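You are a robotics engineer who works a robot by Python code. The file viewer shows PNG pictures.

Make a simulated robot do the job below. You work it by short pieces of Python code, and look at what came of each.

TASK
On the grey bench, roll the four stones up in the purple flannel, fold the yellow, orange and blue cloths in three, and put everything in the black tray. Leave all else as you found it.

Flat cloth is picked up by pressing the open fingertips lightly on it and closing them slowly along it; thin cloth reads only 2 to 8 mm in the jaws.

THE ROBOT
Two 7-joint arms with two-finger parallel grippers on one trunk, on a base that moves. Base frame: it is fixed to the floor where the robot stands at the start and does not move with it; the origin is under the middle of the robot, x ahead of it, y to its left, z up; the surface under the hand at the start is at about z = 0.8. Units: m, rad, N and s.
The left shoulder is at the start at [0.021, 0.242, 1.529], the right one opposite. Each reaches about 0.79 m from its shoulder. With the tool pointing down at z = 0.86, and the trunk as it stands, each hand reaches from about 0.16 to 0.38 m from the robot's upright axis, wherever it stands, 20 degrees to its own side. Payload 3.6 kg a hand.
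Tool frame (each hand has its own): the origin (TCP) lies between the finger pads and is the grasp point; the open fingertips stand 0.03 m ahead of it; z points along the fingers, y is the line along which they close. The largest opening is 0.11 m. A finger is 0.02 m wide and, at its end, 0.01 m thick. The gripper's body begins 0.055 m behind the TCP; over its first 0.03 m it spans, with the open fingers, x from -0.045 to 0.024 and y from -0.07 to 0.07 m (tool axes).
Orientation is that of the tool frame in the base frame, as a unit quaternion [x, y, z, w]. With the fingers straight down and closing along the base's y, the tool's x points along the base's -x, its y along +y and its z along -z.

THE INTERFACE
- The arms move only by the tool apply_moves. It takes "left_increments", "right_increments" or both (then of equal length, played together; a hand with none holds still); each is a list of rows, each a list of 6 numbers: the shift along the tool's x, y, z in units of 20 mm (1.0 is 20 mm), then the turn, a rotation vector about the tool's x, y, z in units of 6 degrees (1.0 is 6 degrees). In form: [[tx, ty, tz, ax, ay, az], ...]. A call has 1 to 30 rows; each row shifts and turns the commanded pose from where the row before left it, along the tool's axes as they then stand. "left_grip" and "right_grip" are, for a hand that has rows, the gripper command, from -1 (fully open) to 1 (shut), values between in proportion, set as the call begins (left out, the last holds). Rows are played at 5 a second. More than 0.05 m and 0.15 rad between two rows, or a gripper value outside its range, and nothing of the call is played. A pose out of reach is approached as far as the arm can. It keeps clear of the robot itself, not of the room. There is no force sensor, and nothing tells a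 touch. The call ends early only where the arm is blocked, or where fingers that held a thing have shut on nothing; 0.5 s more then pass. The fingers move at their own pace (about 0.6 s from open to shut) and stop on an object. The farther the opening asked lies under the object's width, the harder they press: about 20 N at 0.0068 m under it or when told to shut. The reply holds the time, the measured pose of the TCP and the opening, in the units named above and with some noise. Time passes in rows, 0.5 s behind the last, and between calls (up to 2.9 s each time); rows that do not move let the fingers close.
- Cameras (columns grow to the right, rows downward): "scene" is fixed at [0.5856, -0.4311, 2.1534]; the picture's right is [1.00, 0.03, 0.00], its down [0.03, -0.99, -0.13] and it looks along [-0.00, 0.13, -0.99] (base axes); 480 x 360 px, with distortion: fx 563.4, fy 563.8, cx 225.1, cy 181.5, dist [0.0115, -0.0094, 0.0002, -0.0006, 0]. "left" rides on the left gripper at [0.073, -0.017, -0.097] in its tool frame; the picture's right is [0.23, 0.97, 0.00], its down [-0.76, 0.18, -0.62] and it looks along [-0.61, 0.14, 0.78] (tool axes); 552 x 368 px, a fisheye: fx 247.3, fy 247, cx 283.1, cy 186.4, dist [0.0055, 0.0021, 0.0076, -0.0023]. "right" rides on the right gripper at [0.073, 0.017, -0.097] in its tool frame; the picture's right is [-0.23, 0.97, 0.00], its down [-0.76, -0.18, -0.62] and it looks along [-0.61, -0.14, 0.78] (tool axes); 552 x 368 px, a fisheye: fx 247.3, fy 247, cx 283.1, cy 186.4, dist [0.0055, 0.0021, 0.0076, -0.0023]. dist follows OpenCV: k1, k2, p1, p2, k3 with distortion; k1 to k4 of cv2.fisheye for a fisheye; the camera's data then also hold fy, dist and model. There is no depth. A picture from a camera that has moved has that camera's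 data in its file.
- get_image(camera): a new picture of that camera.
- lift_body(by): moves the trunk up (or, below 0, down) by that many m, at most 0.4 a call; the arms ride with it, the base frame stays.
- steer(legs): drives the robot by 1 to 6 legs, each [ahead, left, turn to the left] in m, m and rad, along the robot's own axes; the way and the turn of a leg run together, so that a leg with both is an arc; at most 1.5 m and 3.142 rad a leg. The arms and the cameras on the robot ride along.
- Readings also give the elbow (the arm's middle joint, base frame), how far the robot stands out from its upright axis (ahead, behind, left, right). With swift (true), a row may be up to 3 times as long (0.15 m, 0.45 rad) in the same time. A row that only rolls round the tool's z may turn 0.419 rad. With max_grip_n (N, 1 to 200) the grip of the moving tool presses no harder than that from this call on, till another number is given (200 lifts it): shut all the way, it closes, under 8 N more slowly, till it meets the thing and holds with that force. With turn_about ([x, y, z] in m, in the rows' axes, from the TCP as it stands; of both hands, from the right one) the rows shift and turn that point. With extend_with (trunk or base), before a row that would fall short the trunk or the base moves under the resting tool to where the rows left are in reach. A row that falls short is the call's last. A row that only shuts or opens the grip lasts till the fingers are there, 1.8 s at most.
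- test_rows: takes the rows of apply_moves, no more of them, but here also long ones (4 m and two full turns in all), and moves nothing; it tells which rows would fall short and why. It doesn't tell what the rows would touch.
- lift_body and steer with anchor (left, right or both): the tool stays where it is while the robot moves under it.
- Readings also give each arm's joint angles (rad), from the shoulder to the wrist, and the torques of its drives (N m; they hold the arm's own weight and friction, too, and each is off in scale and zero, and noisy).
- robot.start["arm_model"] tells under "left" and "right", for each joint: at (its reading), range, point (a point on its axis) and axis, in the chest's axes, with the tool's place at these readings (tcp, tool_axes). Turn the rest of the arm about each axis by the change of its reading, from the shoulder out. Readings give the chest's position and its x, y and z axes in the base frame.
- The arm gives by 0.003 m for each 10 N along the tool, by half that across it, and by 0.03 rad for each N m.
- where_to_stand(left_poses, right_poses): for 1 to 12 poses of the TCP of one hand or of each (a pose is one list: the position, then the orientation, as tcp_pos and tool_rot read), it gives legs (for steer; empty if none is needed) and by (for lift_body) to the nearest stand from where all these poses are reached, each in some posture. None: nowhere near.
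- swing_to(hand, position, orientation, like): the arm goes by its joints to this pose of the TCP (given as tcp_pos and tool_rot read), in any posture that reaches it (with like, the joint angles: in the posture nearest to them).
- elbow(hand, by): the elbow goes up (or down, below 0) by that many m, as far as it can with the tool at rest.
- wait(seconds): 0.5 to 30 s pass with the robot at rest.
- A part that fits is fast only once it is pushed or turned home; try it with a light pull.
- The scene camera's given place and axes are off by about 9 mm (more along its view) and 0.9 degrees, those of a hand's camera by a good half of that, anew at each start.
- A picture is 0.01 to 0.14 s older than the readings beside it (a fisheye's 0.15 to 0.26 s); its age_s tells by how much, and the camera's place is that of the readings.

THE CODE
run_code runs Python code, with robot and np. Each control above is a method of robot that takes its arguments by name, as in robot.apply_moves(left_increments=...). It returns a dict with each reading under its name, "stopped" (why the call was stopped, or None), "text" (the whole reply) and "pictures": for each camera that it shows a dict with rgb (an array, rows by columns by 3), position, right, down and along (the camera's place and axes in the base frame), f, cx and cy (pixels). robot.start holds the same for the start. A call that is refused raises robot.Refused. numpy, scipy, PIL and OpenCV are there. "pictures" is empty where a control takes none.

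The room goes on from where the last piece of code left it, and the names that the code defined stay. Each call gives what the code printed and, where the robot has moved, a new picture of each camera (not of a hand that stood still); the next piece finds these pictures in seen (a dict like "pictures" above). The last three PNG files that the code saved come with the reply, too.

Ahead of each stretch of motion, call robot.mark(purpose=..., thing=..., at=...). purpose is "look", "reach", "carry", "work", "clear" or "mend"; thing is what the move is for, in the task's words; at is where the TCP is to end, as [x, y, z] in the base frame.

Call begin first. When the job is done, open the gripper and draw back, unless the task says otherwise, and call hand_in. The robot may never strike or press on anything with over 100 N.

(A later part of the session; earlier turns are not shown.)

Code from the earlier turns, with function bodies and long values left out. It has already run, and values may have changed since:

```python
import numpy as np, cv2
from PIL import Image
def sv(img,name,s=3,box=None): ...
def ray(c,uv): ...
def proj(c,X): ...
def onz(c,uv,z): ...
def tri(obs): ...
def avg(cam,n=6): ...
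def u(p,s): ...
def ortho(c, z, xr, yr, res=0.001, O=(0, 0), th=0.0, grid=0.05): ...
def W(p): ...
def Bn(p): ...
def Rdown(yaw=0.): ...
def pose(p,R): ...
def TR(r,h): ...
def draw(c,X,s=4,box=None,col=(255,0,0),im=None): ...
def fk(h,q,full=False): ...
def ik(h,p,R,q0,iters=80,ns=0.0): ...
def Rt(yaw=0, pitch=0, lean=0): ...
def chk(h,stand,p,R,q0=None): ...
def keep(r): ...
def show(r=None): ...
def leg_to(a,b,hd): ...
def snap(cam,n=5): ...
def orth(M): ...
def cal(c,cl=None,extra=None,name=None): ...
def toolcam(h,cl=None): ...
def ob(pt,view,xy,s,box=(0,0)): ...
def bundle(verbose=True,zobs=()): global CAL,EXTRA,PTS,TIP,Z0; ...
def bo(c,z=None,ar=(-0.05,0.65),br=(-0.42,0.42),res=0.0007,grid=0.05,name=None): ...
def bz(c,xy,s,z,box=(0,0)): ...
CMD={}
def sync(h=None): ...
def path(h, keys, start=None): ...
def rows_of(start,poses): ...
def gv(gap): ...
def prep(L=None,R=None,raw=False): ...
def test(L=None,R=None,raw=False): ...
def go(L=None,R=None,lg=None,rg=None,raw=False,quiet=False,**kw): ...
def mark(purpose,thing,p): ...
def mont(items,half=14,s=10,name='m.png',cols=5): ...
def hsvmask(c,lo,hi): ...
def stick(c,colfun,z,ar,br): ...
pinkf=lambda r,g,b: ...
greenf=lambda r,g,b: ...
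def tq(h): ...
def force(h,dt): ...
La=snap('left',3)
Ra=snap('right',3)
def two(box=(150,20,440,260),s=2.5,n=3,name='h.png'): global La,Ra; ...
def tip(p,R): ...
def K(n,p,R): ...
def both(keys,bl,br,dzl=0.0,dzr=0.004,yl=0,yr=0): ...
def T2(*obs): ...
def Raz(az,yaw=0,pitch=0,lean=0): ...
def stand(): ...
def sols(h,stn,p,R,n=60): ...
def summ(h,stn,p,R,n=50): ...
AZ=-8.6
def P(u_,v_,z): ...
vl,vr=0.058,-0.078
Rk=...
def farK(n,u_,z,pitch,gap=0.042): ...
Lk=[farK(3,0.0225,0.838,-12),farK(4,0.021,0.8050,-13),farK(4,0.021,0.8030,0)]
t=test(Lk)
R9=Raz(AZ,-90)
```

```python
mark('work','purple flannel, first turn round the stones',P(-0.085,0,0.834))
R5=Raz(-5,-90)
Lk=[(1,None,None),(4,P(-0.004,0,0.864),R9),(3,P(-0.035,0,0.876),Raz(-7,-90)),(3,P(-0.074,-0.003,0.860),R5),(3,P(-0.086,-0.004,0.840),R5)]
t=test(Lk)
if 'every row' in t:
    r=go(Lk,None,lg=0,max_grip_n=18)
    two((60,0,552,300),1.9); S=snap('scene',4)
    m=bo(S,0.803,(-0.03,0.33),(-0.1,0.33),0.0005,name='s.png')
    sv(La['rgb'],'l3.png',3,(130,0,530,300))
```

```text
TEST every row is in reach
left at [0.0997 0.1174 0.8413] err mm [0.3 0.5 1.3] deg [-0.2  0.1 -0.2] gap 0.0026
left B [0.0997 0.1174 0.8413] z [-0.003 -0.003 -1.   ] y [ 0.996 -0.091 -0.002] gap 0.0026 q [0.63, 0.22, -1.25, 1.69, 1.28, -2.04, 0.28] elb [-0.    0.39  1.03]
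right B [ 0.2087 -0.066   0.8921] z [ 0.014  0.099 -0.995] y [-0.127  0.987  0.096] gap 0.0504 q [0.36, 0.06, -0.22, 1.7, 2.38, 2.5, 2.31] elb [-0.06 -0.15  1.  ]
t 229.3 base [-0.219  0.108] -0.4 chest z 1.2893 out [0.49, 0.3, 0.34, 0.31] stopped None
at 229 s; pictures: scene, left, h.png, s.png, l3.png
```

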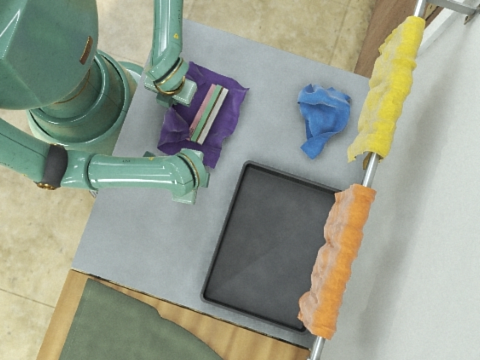

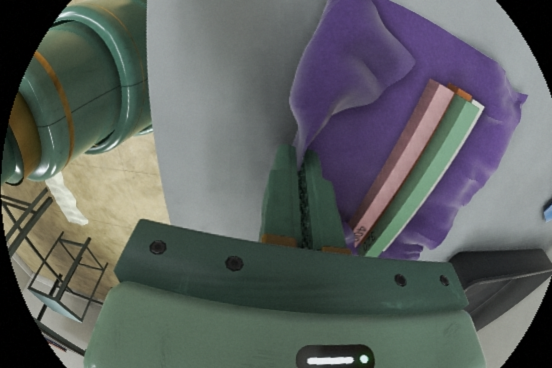

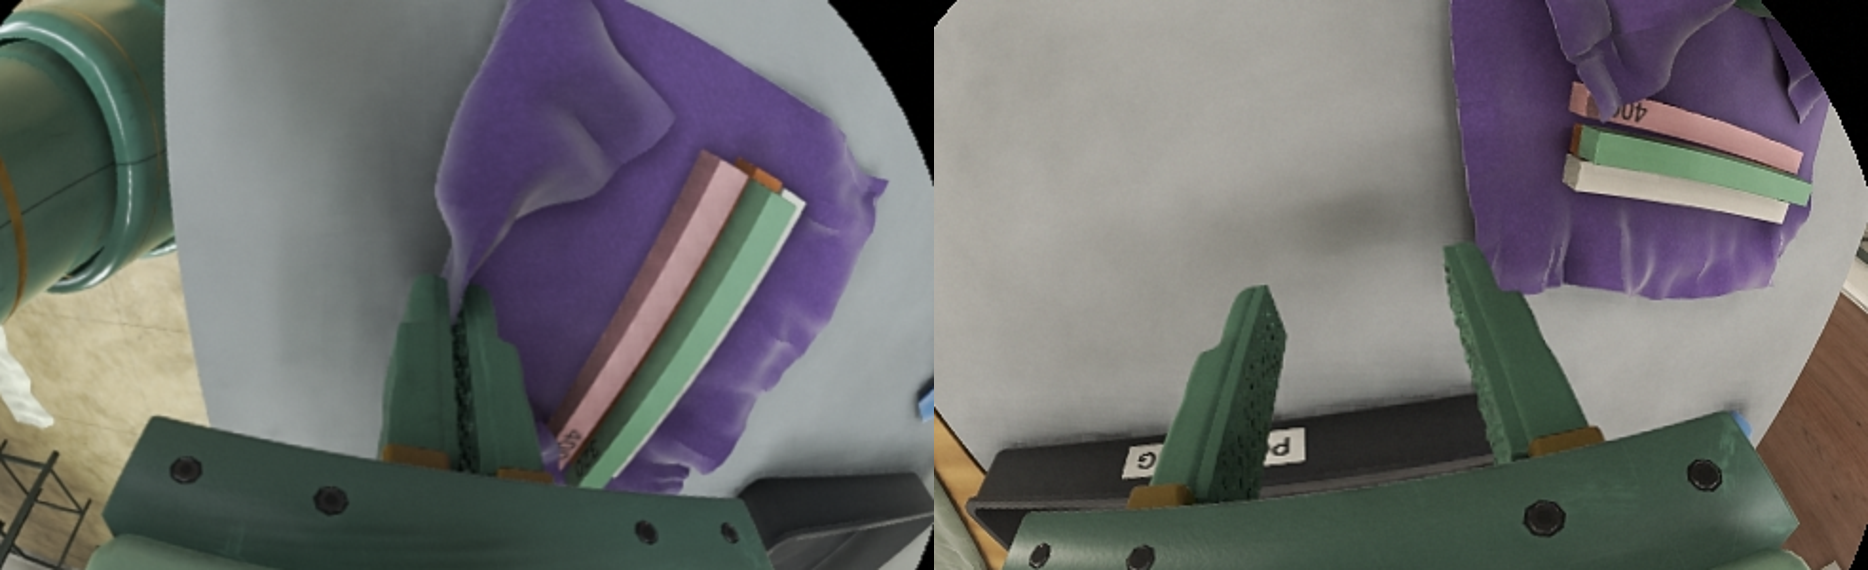

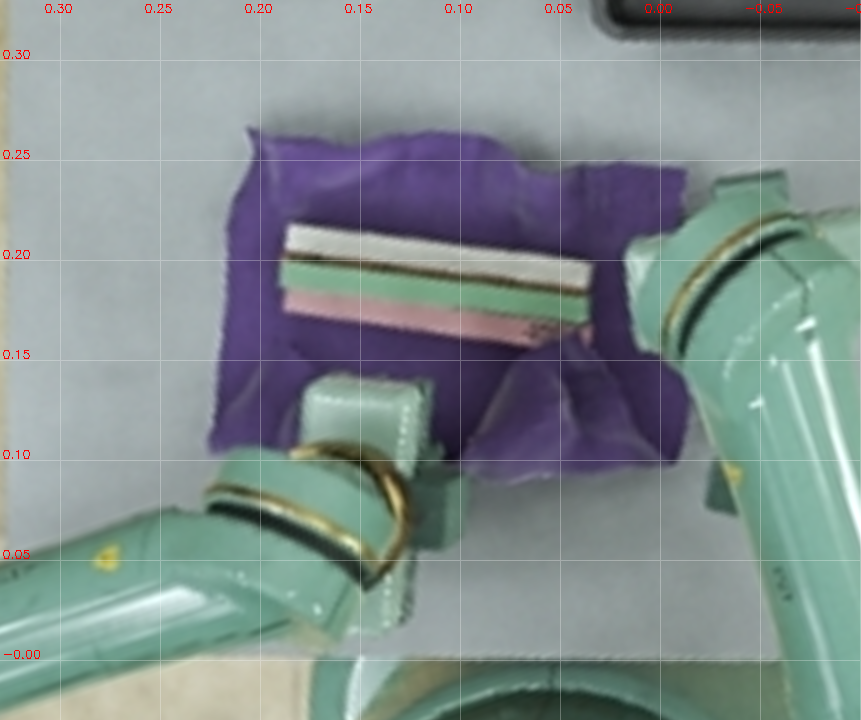

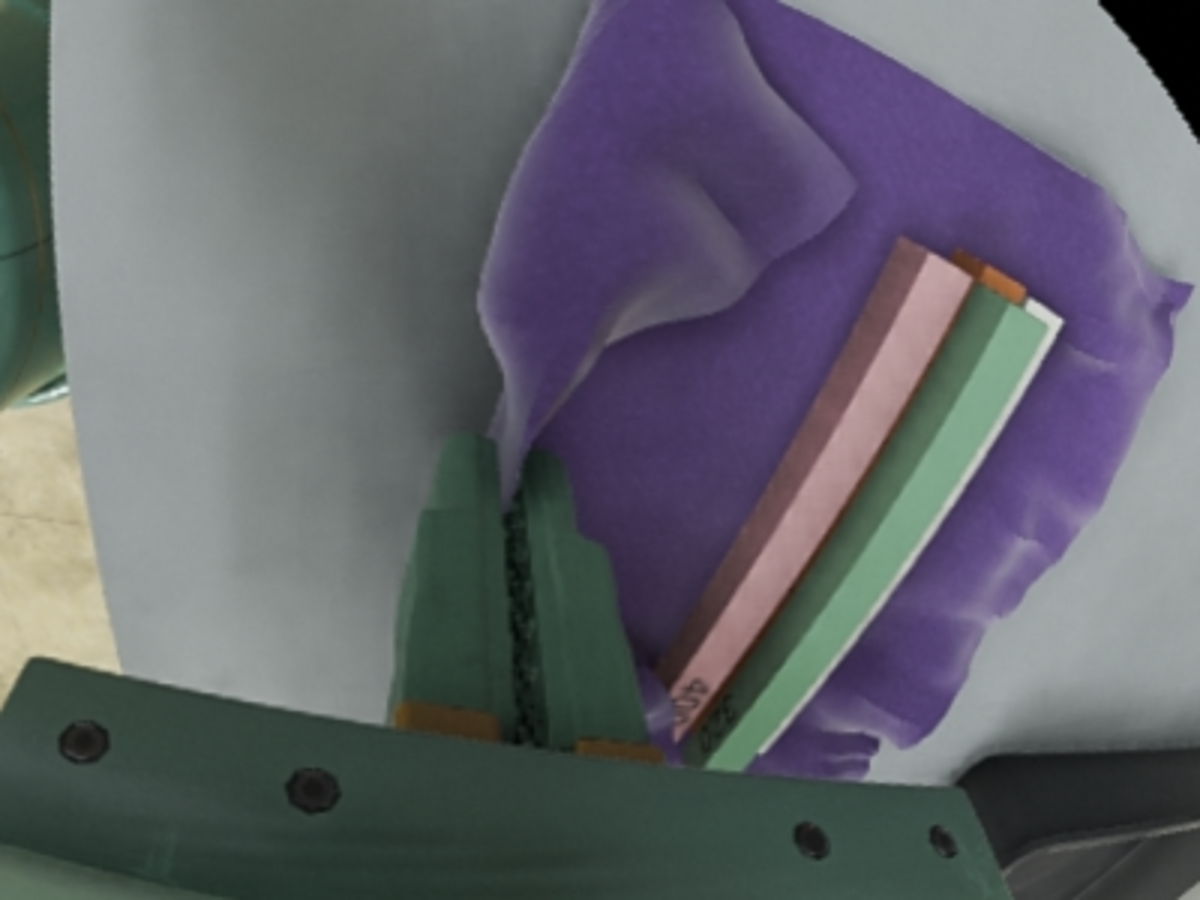

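```python
mark('mend','purple flannel, lay the near flap back',(0.06,0.113,0.84))
Rm_=lambda p: Raz(-5,-90,p)
Lk=[K(4,(0.094,0.115,0.860),Rm_(0)),K(3,(0.070,0.113,0.842),Rm_(-5)),K(3,(0.060,0.112,0.812),Rm_(-10))]
Lk2=[K(2,(0.052,0.112,0.809),Rm_(-10)),K(5,(0.004,0.114,0.809),Rm_(-14)),K(3,(0.004,0.114,0.845),Rm_(-14))]
t=test(Lk+Lk2)
if 'every row' in t:
    r=go(Lk,None)
    La=snap('left',3); S=snap('scene',4)
    m=bo(S,0.803,(-0.03,0.33),(-0.1,0.33),0.0005,name='s.png')
    sv(La['rgb'],'l3.png',3,(130,0,530,300))
```

```text
TEST every row is in reach
left at [0.0655 0.1117 0.8416] err mm [0.3 0.2 0.1] deg [-0.2 -0.  -0.2] gap 0.0026
left B [0.0655 0.1117 0.8416] z [-0.173  0.012 -0.985] y [ 0.981 -0.09  -0.173] gap 0.0026 q [0.62, 0.19, -1.24, 1.66, 1.48, -2.14, 0.36] elb [-0.01  0.38  1.03]
right B [ 0.2088 -0.0658  0.8919] z [ 0.014  0.099 -0.995] y [-0.127  0.987  0.096] gap 0.0504 q [0.36, 0.06, -0.22, 1.7, 2.38, 2.5, 2.31] elb [-0.06 -0.15  1.  ]
t 231.7 base [-0.219  0.108] -0.4 chest z 1.2891 out [0.49, 0.3, 0.33, 0.31] stopped None
at 232 s; pictures: scene, left, s.png, l3.png
```

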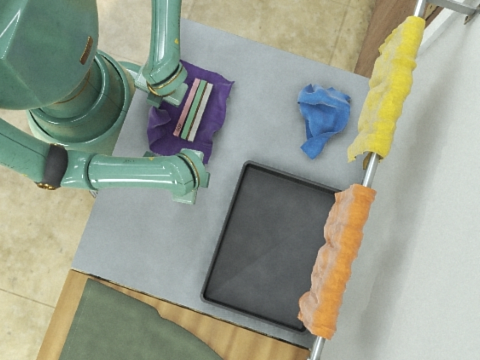

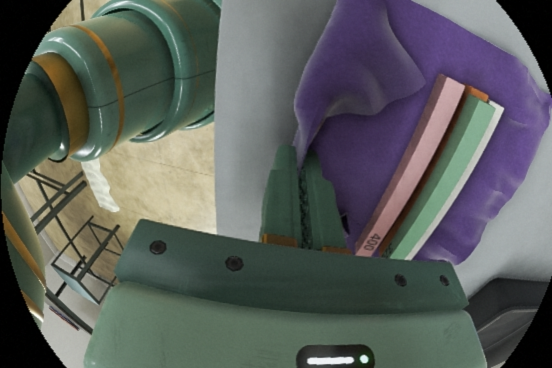

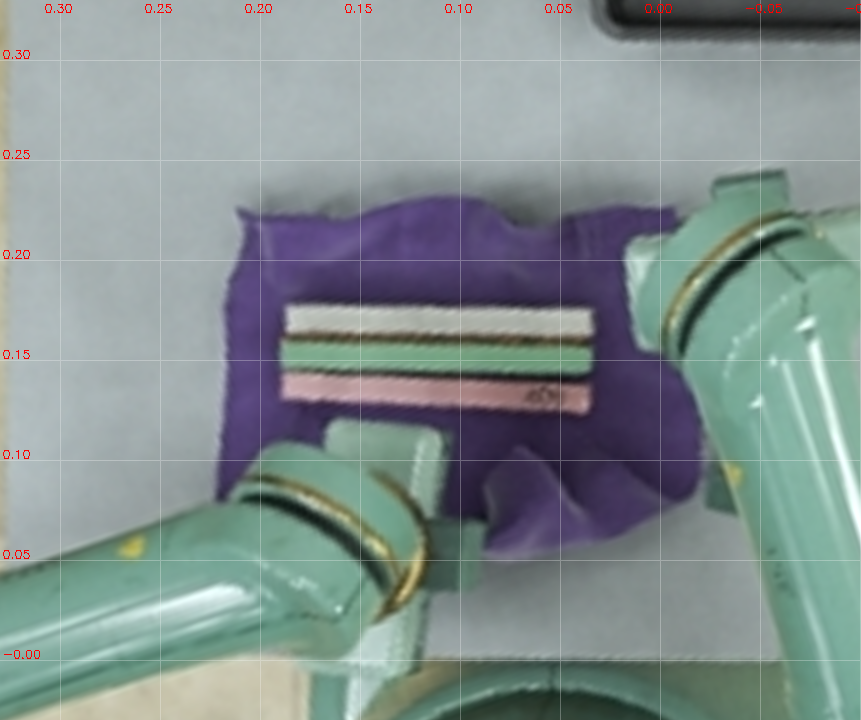

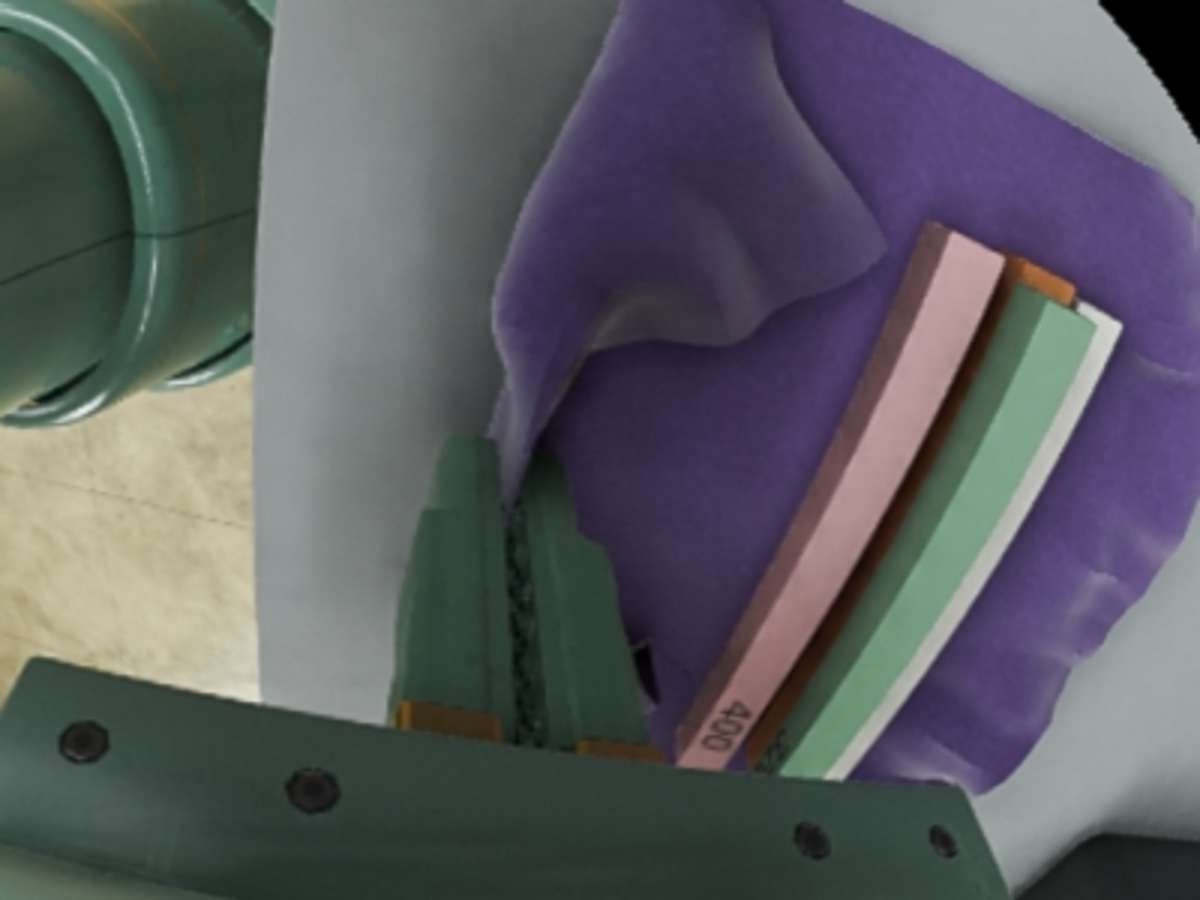

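```python
r=go([K(3,(0.054,0.112,0.816),Rm_(-10))],None,lg=0.035)
La=snap('left',3); S=snap('scene',4)
m=bo(S,0.803,(-0.05,0.31),(-0.1,0.33),0.0005,name='s.png')
sv(La['rgb'],'l3.png',3,(130,0,530,300))
```

```text
left at [0.0596 0.1124 0.8459] err mm [0.5 0.9 0.4] deg [-0.2 -0.  -0.2] gap 0.0346
left B [0.0596 0.1124 0.8459] z [-0.173  0.012 -0.985] y [ 0.981 -0.09  -0.173] gap 0.0346 q [0.62, 0.2, -1.25, 1.7, 1.5, -2.16, 0.39] elb [-0.01  0.38  1.03]
right B [ 0.2088 -0.0658  0.892 ] z [ 0.014  0.099 -0.995] y [-0.127  0.987  0.096] gap 0.0504 q [0.36, 0.06, -0.22, 1.7, 2.38, 2.5, 2.31] elb [-0.06 -0.15  1.  ]
t 232.5 base [-0.219  0.108] -0.4 chest z 1.2891 out [0.49, 0.3, 0.33, 0.31] stopped None
at 233 s; pictures: scene, left, s.png, l3.png
```

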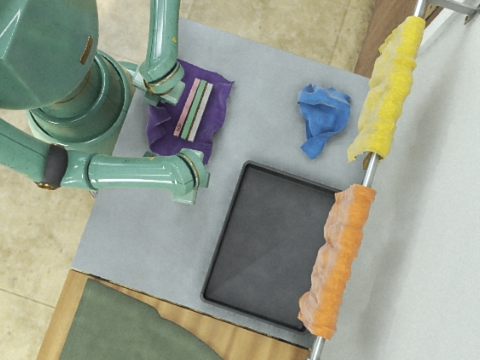

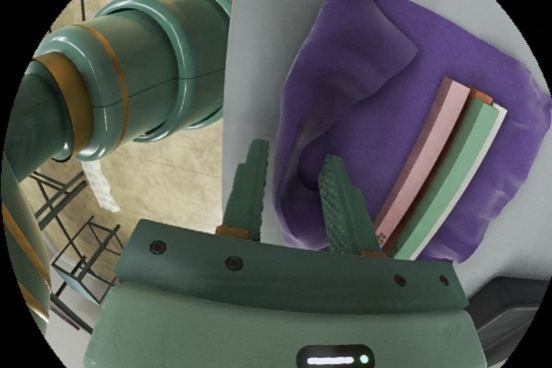

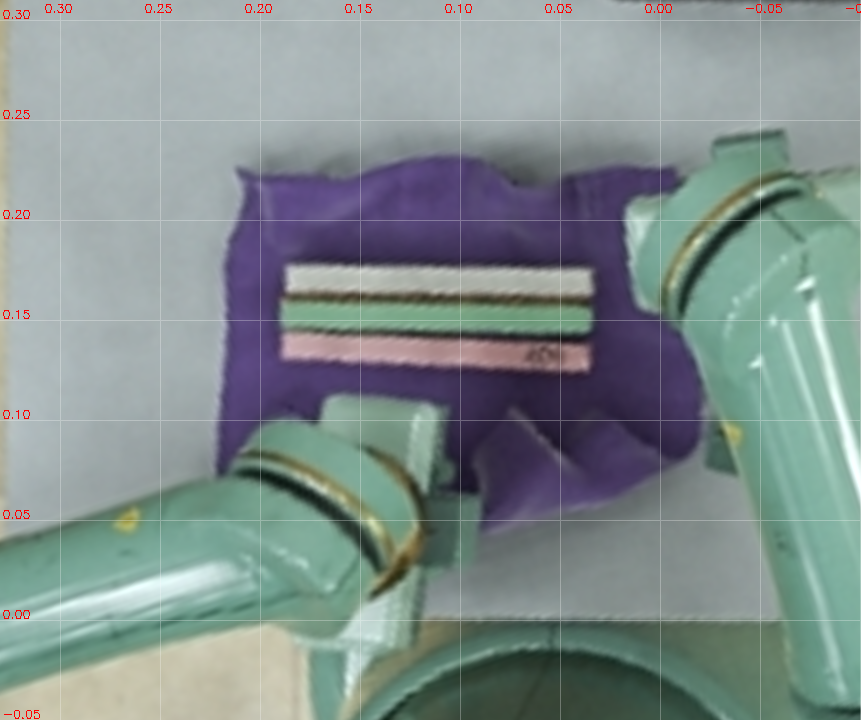

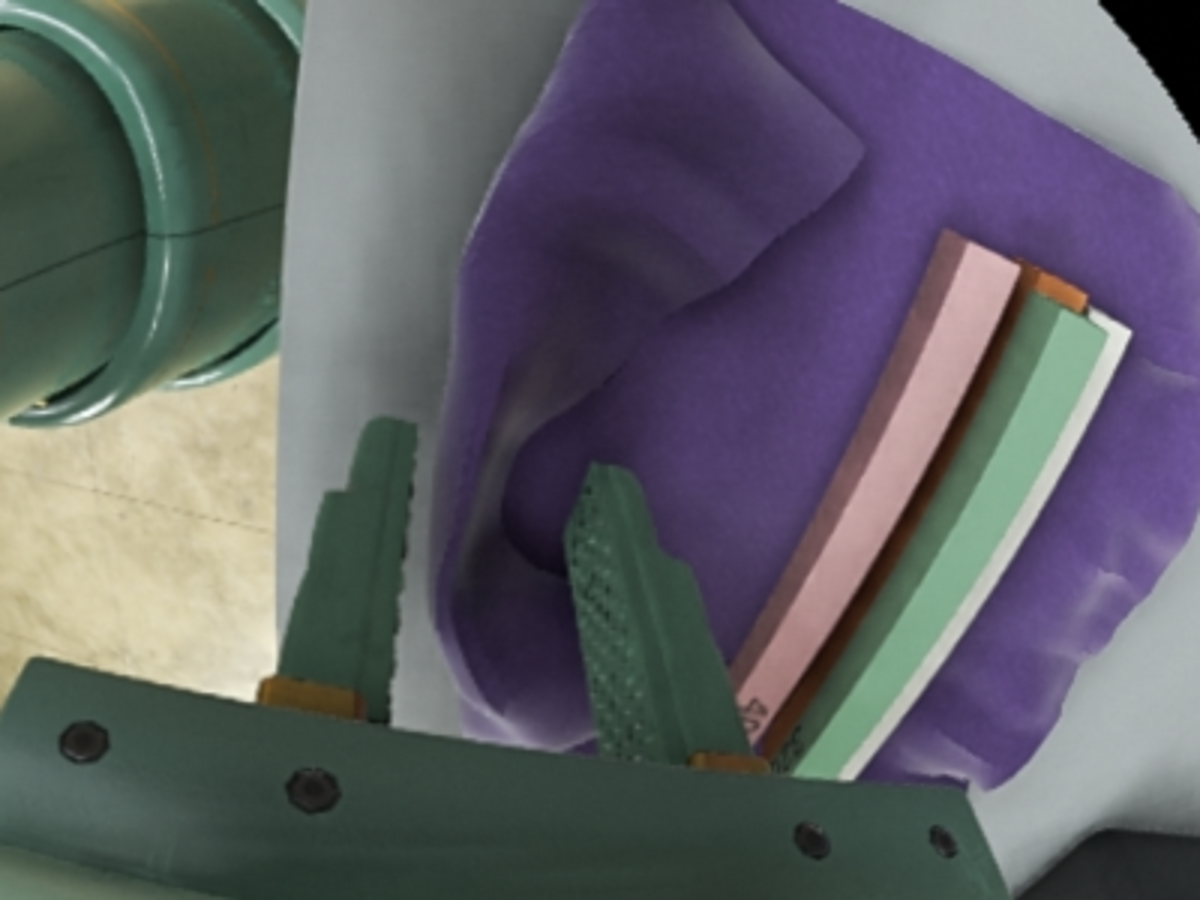

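```python
Lk2=[K(2,(0.048,0.112,0.809),Rm_(-12)),K(5,(-0.010,0.112,0.810),Rm_(-20)),K(3,(-0.008,0.112,0.850),Rm_(-18))]
t=test(Lk2)
if 'every row' in t:
    r=go(Lk2,None)
    La=snap('left',3); S=snap('scene',4)
    m=bo(S,0.803,(-0.05,0.31),(-0.1,0.33),0.0005,name='s.png')
    sv(La['rgb'],'l3.png',2.5,(130,0,552,330))
```

```text
TEST every row is in reach
left at [0.0018 0.1119 0.8783] err mm [ 0.6  0.7 -0.2] deg [-0.   0.2 -0.1] gap 0.0346
left B [0.0018 0.1119 0.8783] z [-0.312  0.027 -0.95 ] y [ 0.946 -0.084 -0.313] gap 0.0346 q [0.64, 0.22, -1.32, 1.84, 1.77, -2.29, 0.65] elb [-0.    0.39  1.03]
right B [ 0.2089 -0.0658  0.8919] z [ 0.014  0.099 -0.995] y [-0.127  0.987  0.096] gap 0.0504 q [0.36, 0.06, -0.22, 1.7, 2.38, 2.5, 2.31] elb [-0.06 -0.15  1.  ]
t 234.9 base [-0.219  0.108] -0.4 chest z 1.2892 out [0.49, 0.3, 0.34, 0.31] stopped None
at 235 s; pictures: scene, left, s.png, l3.png
```

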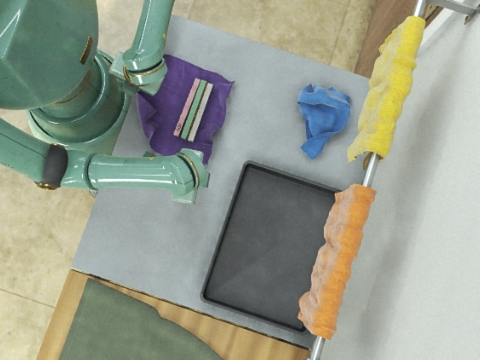

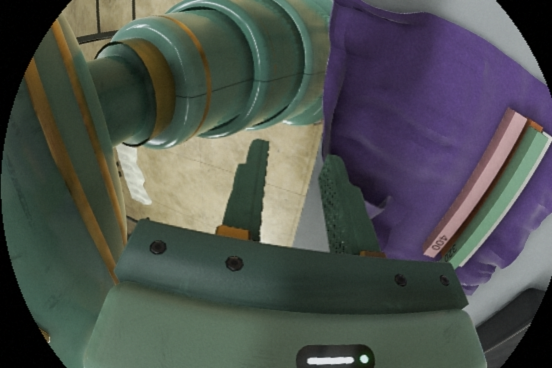

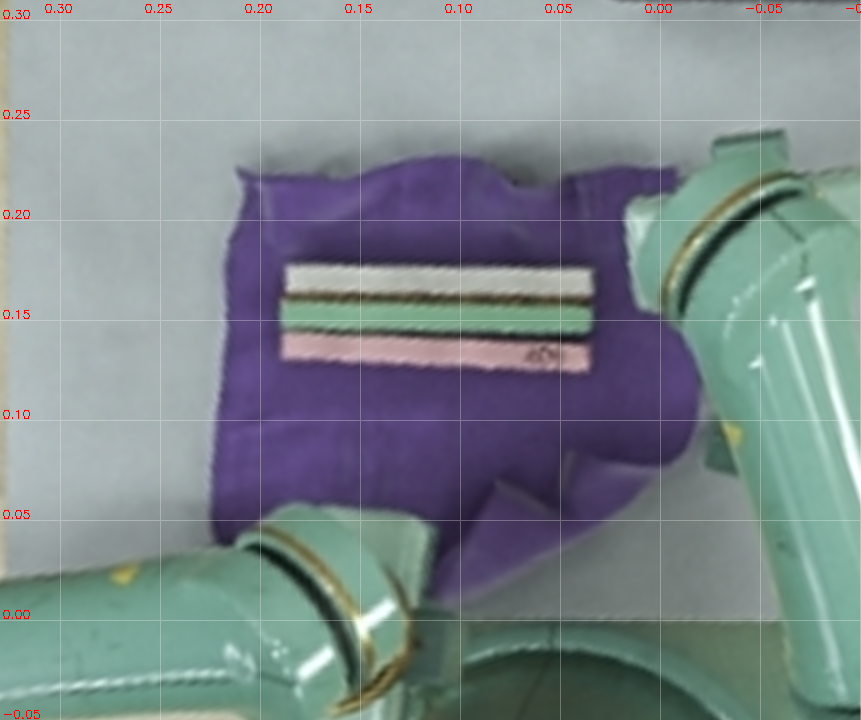

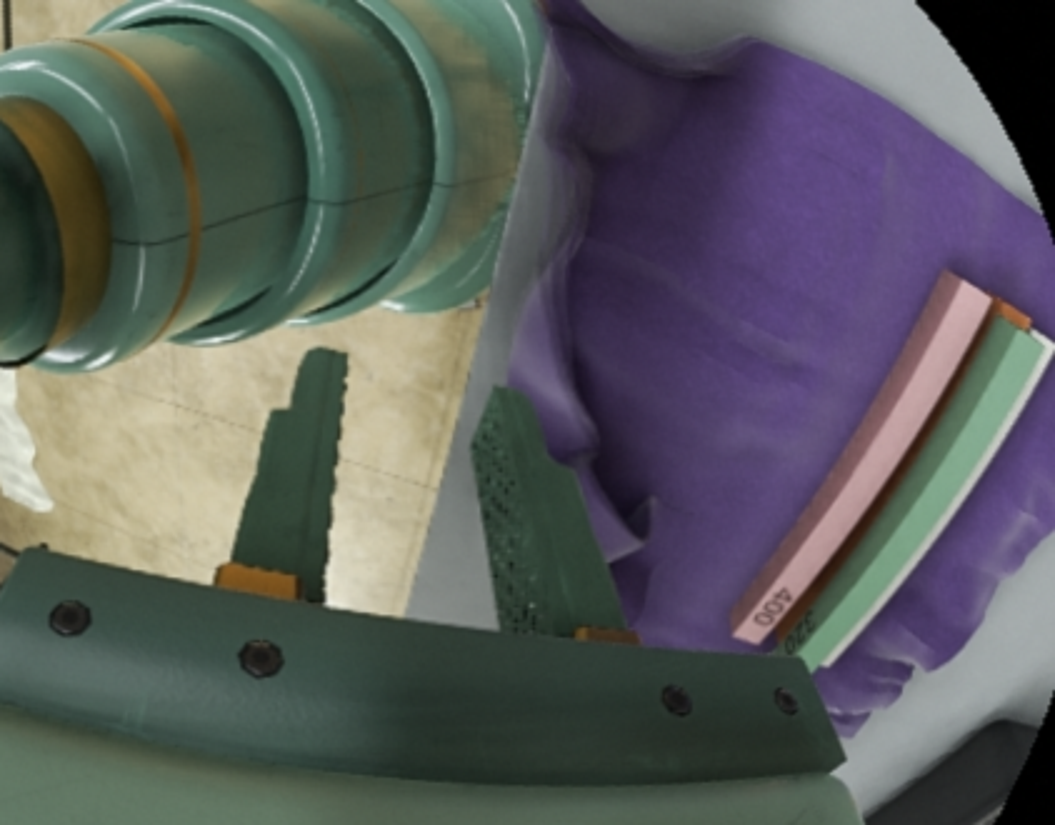

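```python
mark('mend','four stones, shift on the purple flannel',(0.152,0.106,0.832))
Rg=Raz(-1.5,-90)
Lk=[(4,(0.085,0.109,0.886),Raz(-3,-90,-8)),(4,(0.152,0.106,0.868),Rg)]
r=go(Lk,None,lg=0.066)
La=snap('left',4); S=snap('scene',4)
m=bo(S,0.803,(-0.05,0.31),(-0.1,0.33),0.0005,name='s.png')
m=bo(La,0.8155,(0.06,0.26),(-0.02,0.24),0.0003,grid=0.01,name='l.png')
m=bo(La,0.803,(-0.02,0.26),(-0.05,0.24),0.0004,grid=0.02,name='l2.png')
```

```text
left at [0.1534 0.1067 0.868 ] err mm [1.4 0.7 0. ] deg [0.1 0.2 0. ] gap 0.0657
left B [0.1534 0.1067 0.868 ] z [-0.003  0.002 -1.   ] y [ 1.    -0.026 -0.003] gap 0.0657 q [0.73, 0.14, -1.17, 1.55, 1.37, -2.09, 0.28] elb [0.02 0.36 1.05]
right B [ 0.2088 -0.0658  0.8919] z [ 0.014  0.099 -0.995] y [-0.127  0.987  0.096] gap 0.0504 q [0.36, 0.06, -0.22, 1.7, 2.38, 2.5, 2.31] elb [-0.06 -0.15  1.  ]
t 237.3 base [-0.219  0.108] -0.4 chest z 1.2889 out [0.49, 0.3, 0.32, 0.31] stopped None
at 237 s; pictures: scene, left, s.png, l.png, l2.png
```

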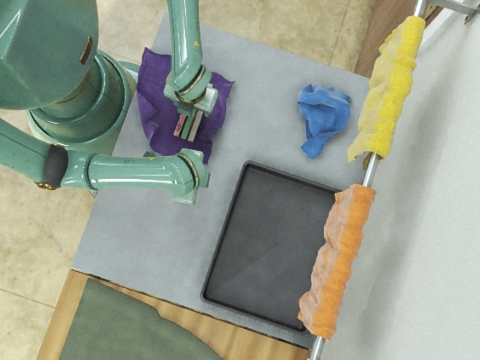

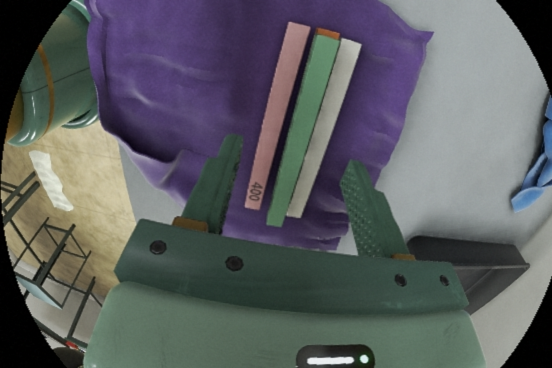

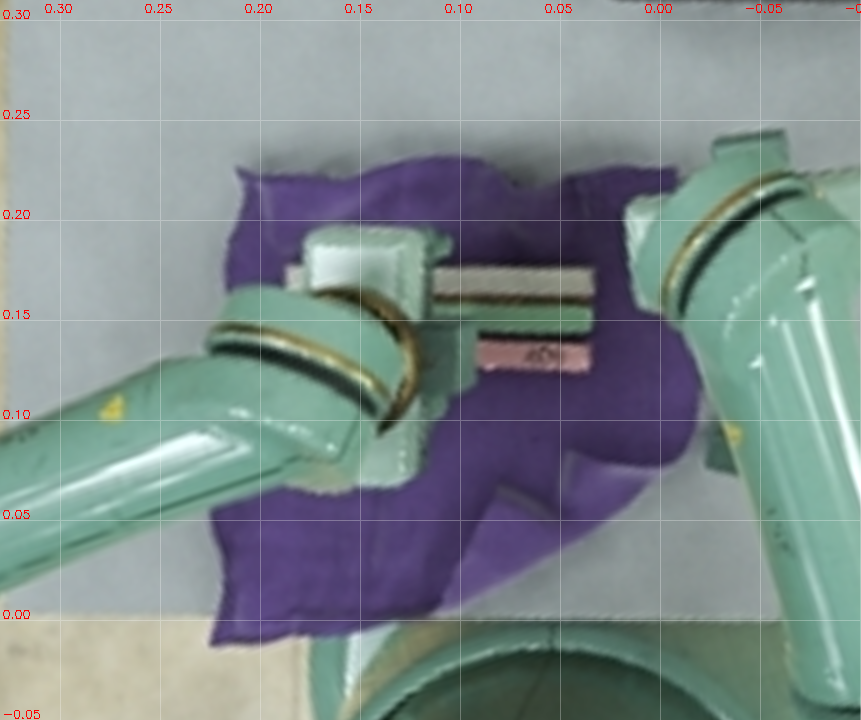

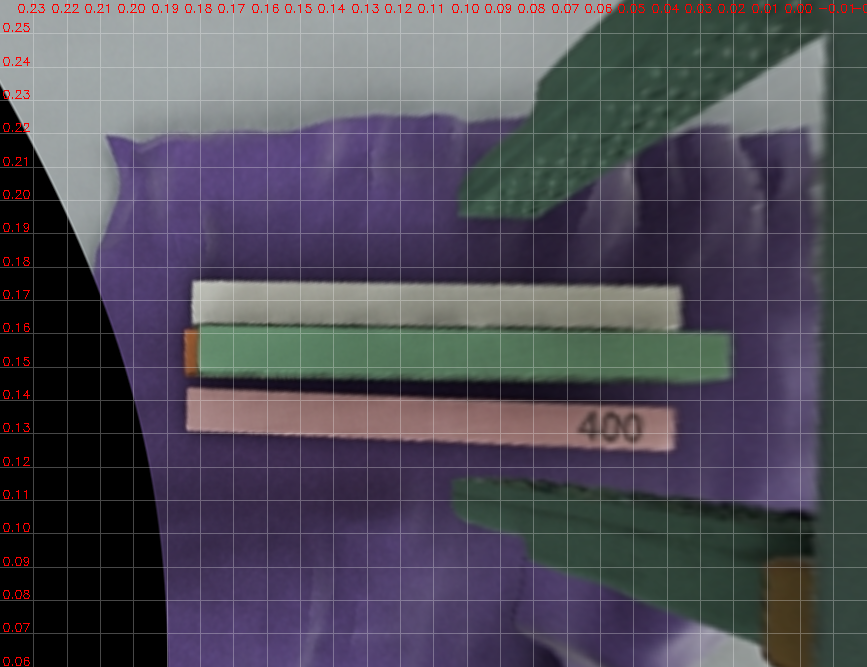

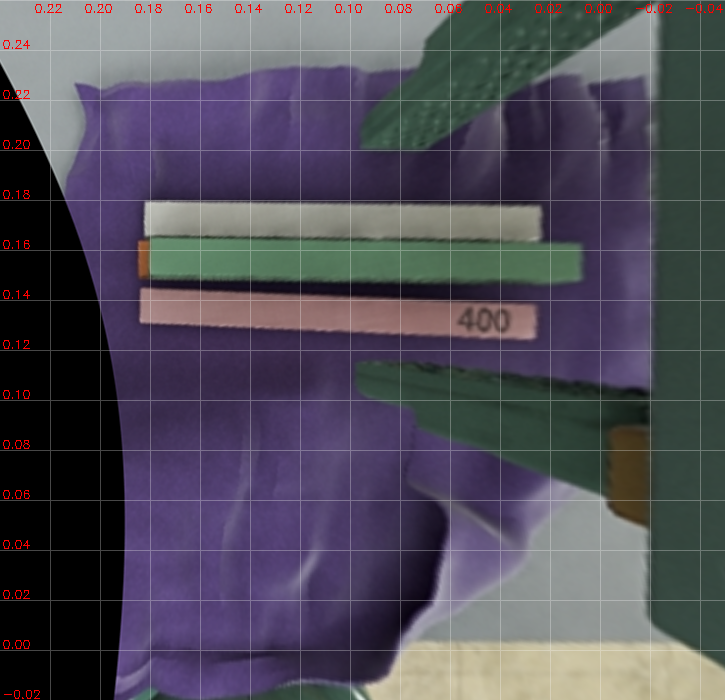

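```python
Rg=Raz(-1.3,-90)
r=go([(4,(0.1513,0.109,0.8322),Rg)],None,quiet=True)
r=go([(4,None,None)],None,lg=0.030,max_grip_n=7.0,quiet=True)
La=snap('left',3); sv(La['rgb'],'l3.png',3,(150,0,480,280))
```

```text
left at [0.1516 0.1097 0.8317] err mm [ 0.3  0.7 -0.5] deg [ 0.1  0.2 -0.2] gap 0.0657
left at [0.1522 0.1099 0.832 ] err mm [ 0.9  0.9 -0.2] deg [ 0.1  0.1 -0.2] gap 0.0387
at 244 s; pictures: scene, left, l3.png
```

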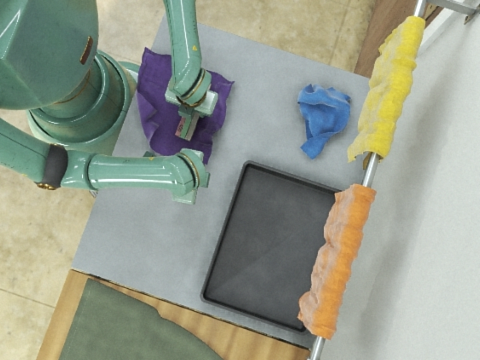

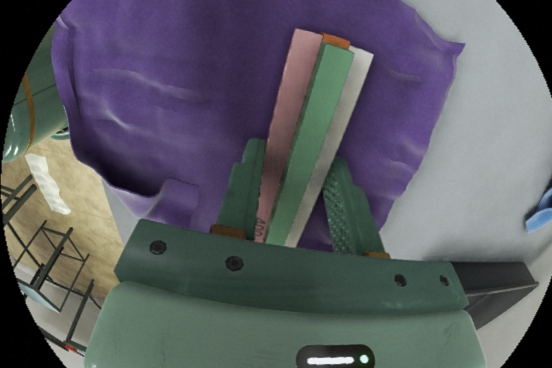

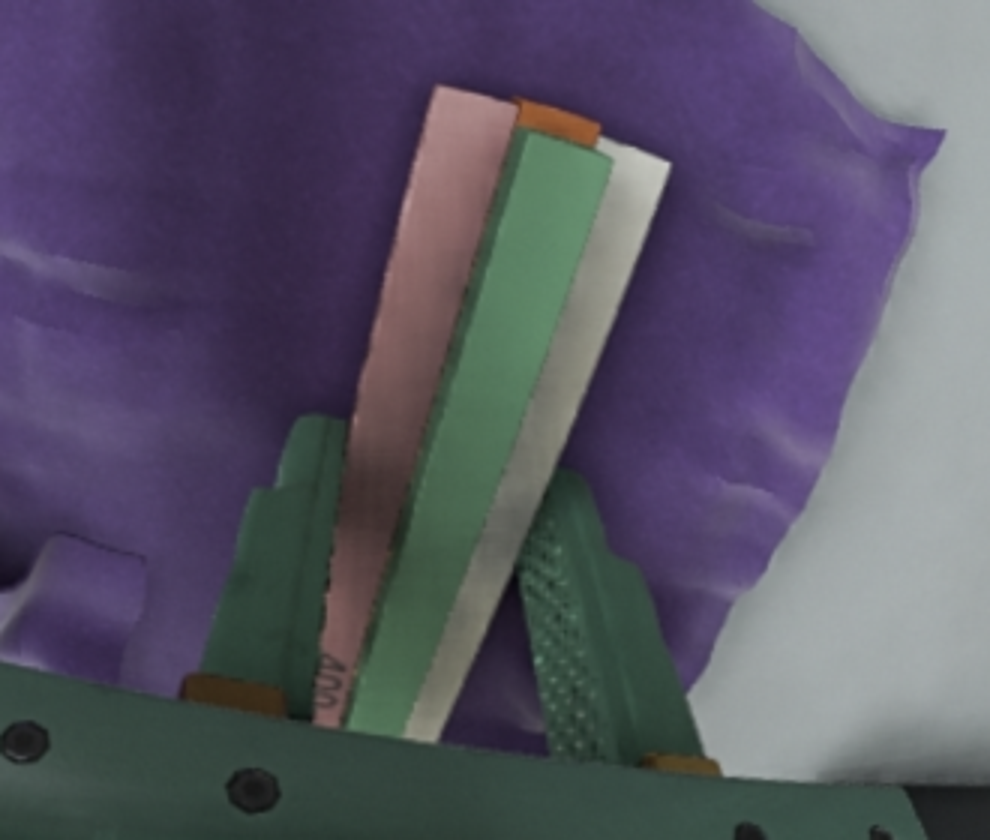

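```python
Rg0=Raz(0,-90)
r=go([(3,(0.150,0.109,0.841),Rg),(4,(0.123,0.103,0.841),Rg0),(3,(0.1215,0.1025,0.8324),Rg0)],None,lg=0.030,max_grip_n=12,quiet=True)
La=snap('left',3); sv(La['rgb'],'l3.png',3,(150,0,480,280))
m=bo(La,0.803,(-0.02,0.26),(-0.05,0.24),0.0004,grid=0.02,name='l2.png')
```

```text
left at [0.122  0.1029 0.8318] err mm [ 0.5  0.4 -0.6] deg [ 0.1  0.2 -0.1] gap 0.0384
at 249 s; pictures: scene, left, l3.png, l2.png
```

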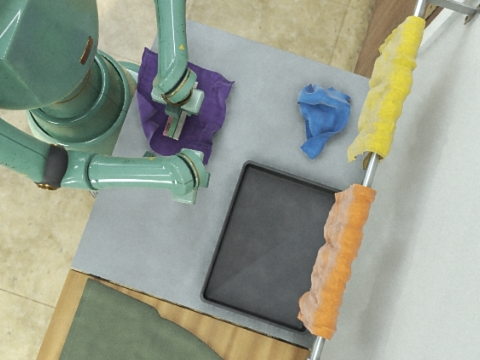

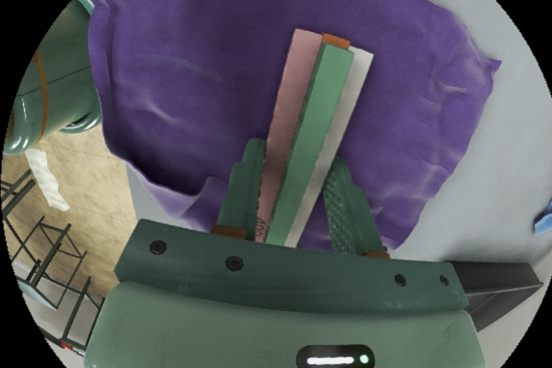

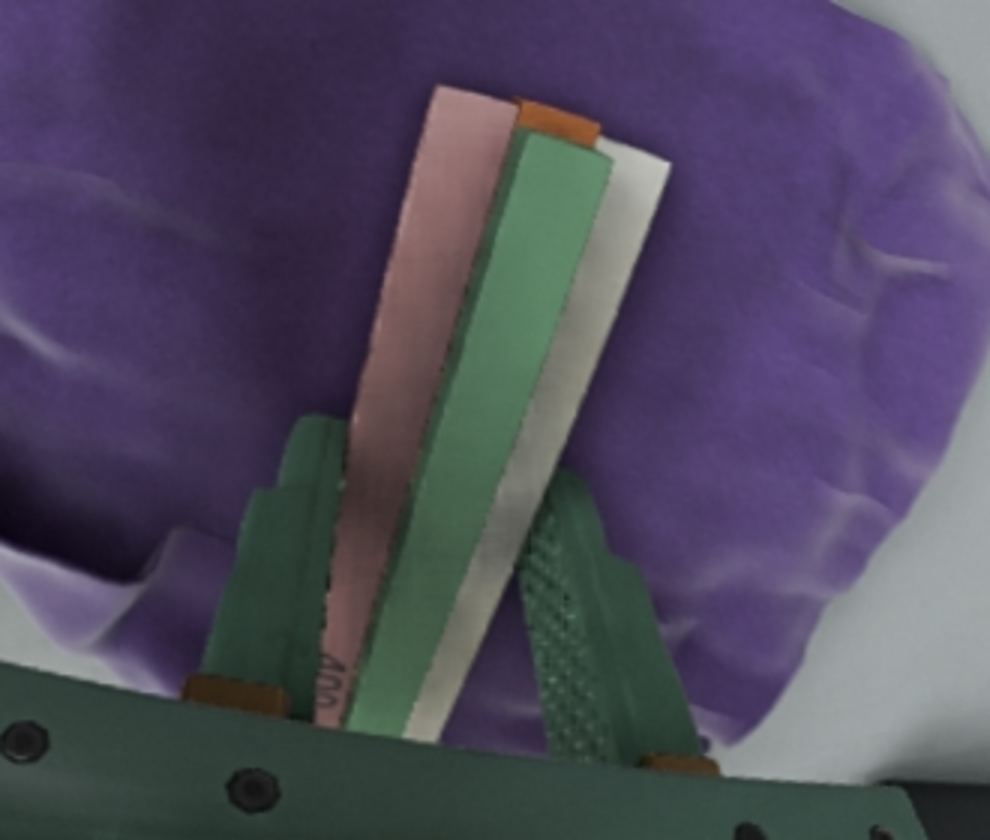

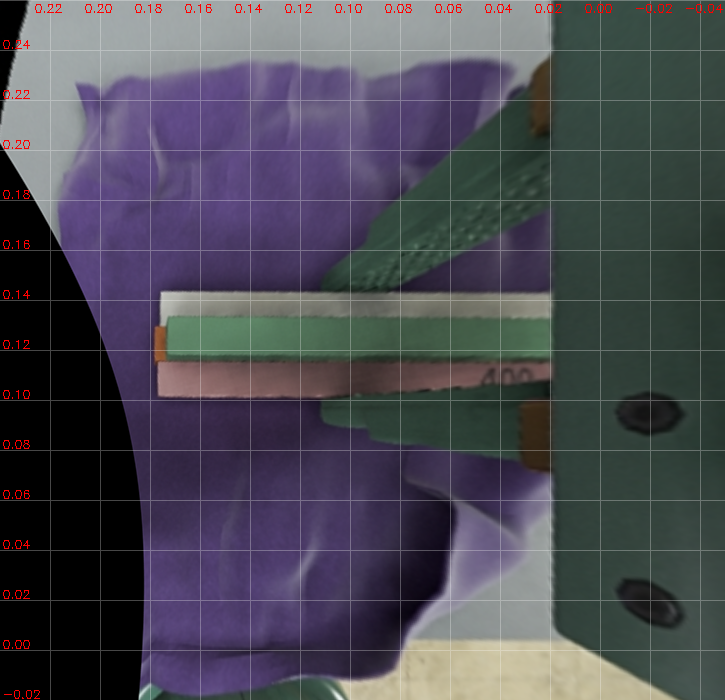

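```python
def KE(n,a,z,p,b,az=0,lean=0,sg=1):
    # E = leading pad edge (sg=1: the robot-side edge)
    R_=Raz(az,0,p,lean); t_=np.array([a,b,z])-sg*0.01*R_[:,0]
    return K(n,t_,R_)
def drape(F,pm,bl,br,azl=0,azr=0):
    ks=[(3,F+0.059,0.809,4),(3,F+0.042,0.835,0.45*pm),(3,F+0.014,0.853,0.8*pm),(2,F-0.011,0.851,0.95*pm),(2,F-0.026,0.842,pm)]
    return [KE(n,a,z,p,bl,azl*p/pm,-3) for n,a,z,p in ks],[KE(n,a,z+0.003,p,br,azr*p/pm,3) for n,a,z,p in ks]
pre_L=[(2,(0.122,0.103,0.84),Rg0),(3,(0.135,0.11,0.872),Raz(0,-80)),(12,(0.21,0.163,0.85),Rt(0)),(2,(0.21,0.16,0.831),Rt(0))]
pre_R=[(5,None,None),(12,(0.21,0.024,0.853),Rt(0)),(2,(0.21,0.027,0.834),Rt(0))]
for pm,F,azl,azr in[(50,0.20,0,0),(50,0.20,-10,10),(40,0.20,-10,10)]:
    dl,dr=drape(F,pm,0.160,0.027,azl,azr)
    print(pm,F,azl,azr); t=test(pre_L+dl,pre_R+dr)
```

```text
50 0.2 0 0
Traceback (most recent call last):
  File "code100", line 12, in <module>
    print(pm,F,azl,azr); t=test(pre_L+dl,pre_R+dr)
                           ~~~~^^^^^^^^^^^^^^^^^^^
  File "code11", line 42, in test
    ps,rows,n=prep(L,R,raw)
              ~~~~^^^^^^^^^
  File "code11", line 39, in prep
    raise ValueError('%s step too big %.3f %.3f'%(h,s,w))
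ValueError: left step too big 0.028 0.158
at 249 s; pictures: none, as the robot has not moved
```

```python
def drape(F,pm,bl,br,azl=0,azr=0):
    ks=[(4,F+0.059,0.809,4),(3,F+0.042,0.835,0.42*pm),(3,F+0.014,0.853,0.78*pm),(2,F-0.011,0.851,0.94*pm),(2,F-0.026,0.842,pm)]
    return [KE(n,a,z,p,bl,azl*p/pm,-3) for n,a,z,p in ks],[KE(n,a,z+0.003,p,br,azr*p/pm,3) for n,a,z,p in ks]
pre_L=[(2,(0.122,0.103,0.84),Rg0),(3,(0.135,0.11,0.872),Raz(0,-78)),(13,(0.21,0.163,0.85),Rt(0)),(2,(0.21,0.16,0.831),Rt(0))]
pre_R=[(5,None,None),(13,(0.21,0.024,0.853),Rt(0)),(2,(0.21,0.027,0.834),Rt(0))]
def test2(L,R):
    ps={h:path(h,k) for h,k in(('left',L),('right',R)) if k is not None}
    n=max(len(v) for v in ps.values())
    for h in ps: ps[h]=list(ps[h])+[ps[h][-1]]*(n-len(ps[h]))
    k=int(np.ceil(n/30)); idx=list(range(n-1,-1,-k))[::-1]
    rows={h:rows_of(CMD[h],[ps[h][i] for i in idx]) for h in ps}
    t=robot.test_rows(**{h+'_increments':rows[h] for h in rows})['text'];print('TEST(%d rows, x%d)'%(len(idx),k),t);return t
for pm,F,azl,azr in[(50,0.20,0,0),(50,0.20,-10,10),(40,0.20,-10,10)]:
    dl,dr=drape(F,pm,0.160,0.027,azl,azr)
    print(pm,F,azl,azr); t=test2(pre_L+dl,pre_R+dr)
```

```text
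50 0.2 0 0
TEST(17 rows, x2) right hand would fall short: row 15, 16, 17 (row 15: the arm would meet the robot's body; short by 0.023 m and 0.175 rad; another posture of the arm reaches the last pose; with extend_with the robot looks for a place from which the rows are in reach)
50 0.2 -10 10
TEST(17 rows, x2) right hand would fall short: row 17 (row 17: the arm would meet the robot's body; short by 0.013 m and 0.035 rad; another posture of the arm reaches the last pose; with extend_with the robot looks for a place from which the rows are in reach)
40 0.2 -10 10
TEST(17 rows, x2) every row is in reach
at 251 s; pictures: scene
```

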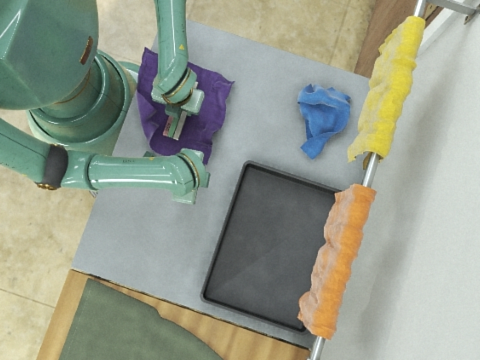

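```python
dl,dr=drape(0.21,44,0.160,0.027,-10,10)
t=test2(pre_L+dl,pre_R+dr)
mark('reach','purple flannel, far corners',(0.21,0.163,0.831))
r=go(pre_L[:3],pre_R[:2],lg=0.06,rg=0.06)
two((110,0,470,280),2.4)
m1=bo(La,0.803,(0.12,0.28),(0.08,0.25),0.00025,grid=0.01); m2=bo(Ra,0.803,(0.12,0.28),(-0.05,0.12),0.00025,grid=0.01)
Image.fromarray(np.hstack([m1,m2])).save('l.png')
```

```text
TEST(17 rows, x2) every row is in reach
left at [0.2108 0.1639 0.8495] err mm [ 0.8  0.9 -0.5] deg [-0.   0.1  0. ] gap 0.0605
right at [0.2098 0.0241 0.8534] err mm [-0.2  0.1  0.4] deg [ 0.2  0.  -0.1] gap 0.0605
left B [0.2108 0.1639 0.8495] z [-0.002 -0.    -1.   ] y [-0.  1. -0.] gap 0.0605 q [0.64, 0.14, -0.89, 1.41, 1.22, -2.07, 1.54] elb [0.01 0.37 1.03]
right B [0.2098 0.0241 0.8534] z [-0.001  0.004 -1.   ] y [0.002 1.    0.004] gap 0.0605 q [0.38, -0.15, -0.34, 1.46, 2.29, 2.27, 2.68] elb [-0.06 -0.08  1.  ]
t 256.7 base [-0.219  0.108] -0.4 chest z 1.2889 out [0.49, 0.3, 0.34, 0.3] stopped None
at 257 s; pictures: scene, right, left, h.png, l.png
```

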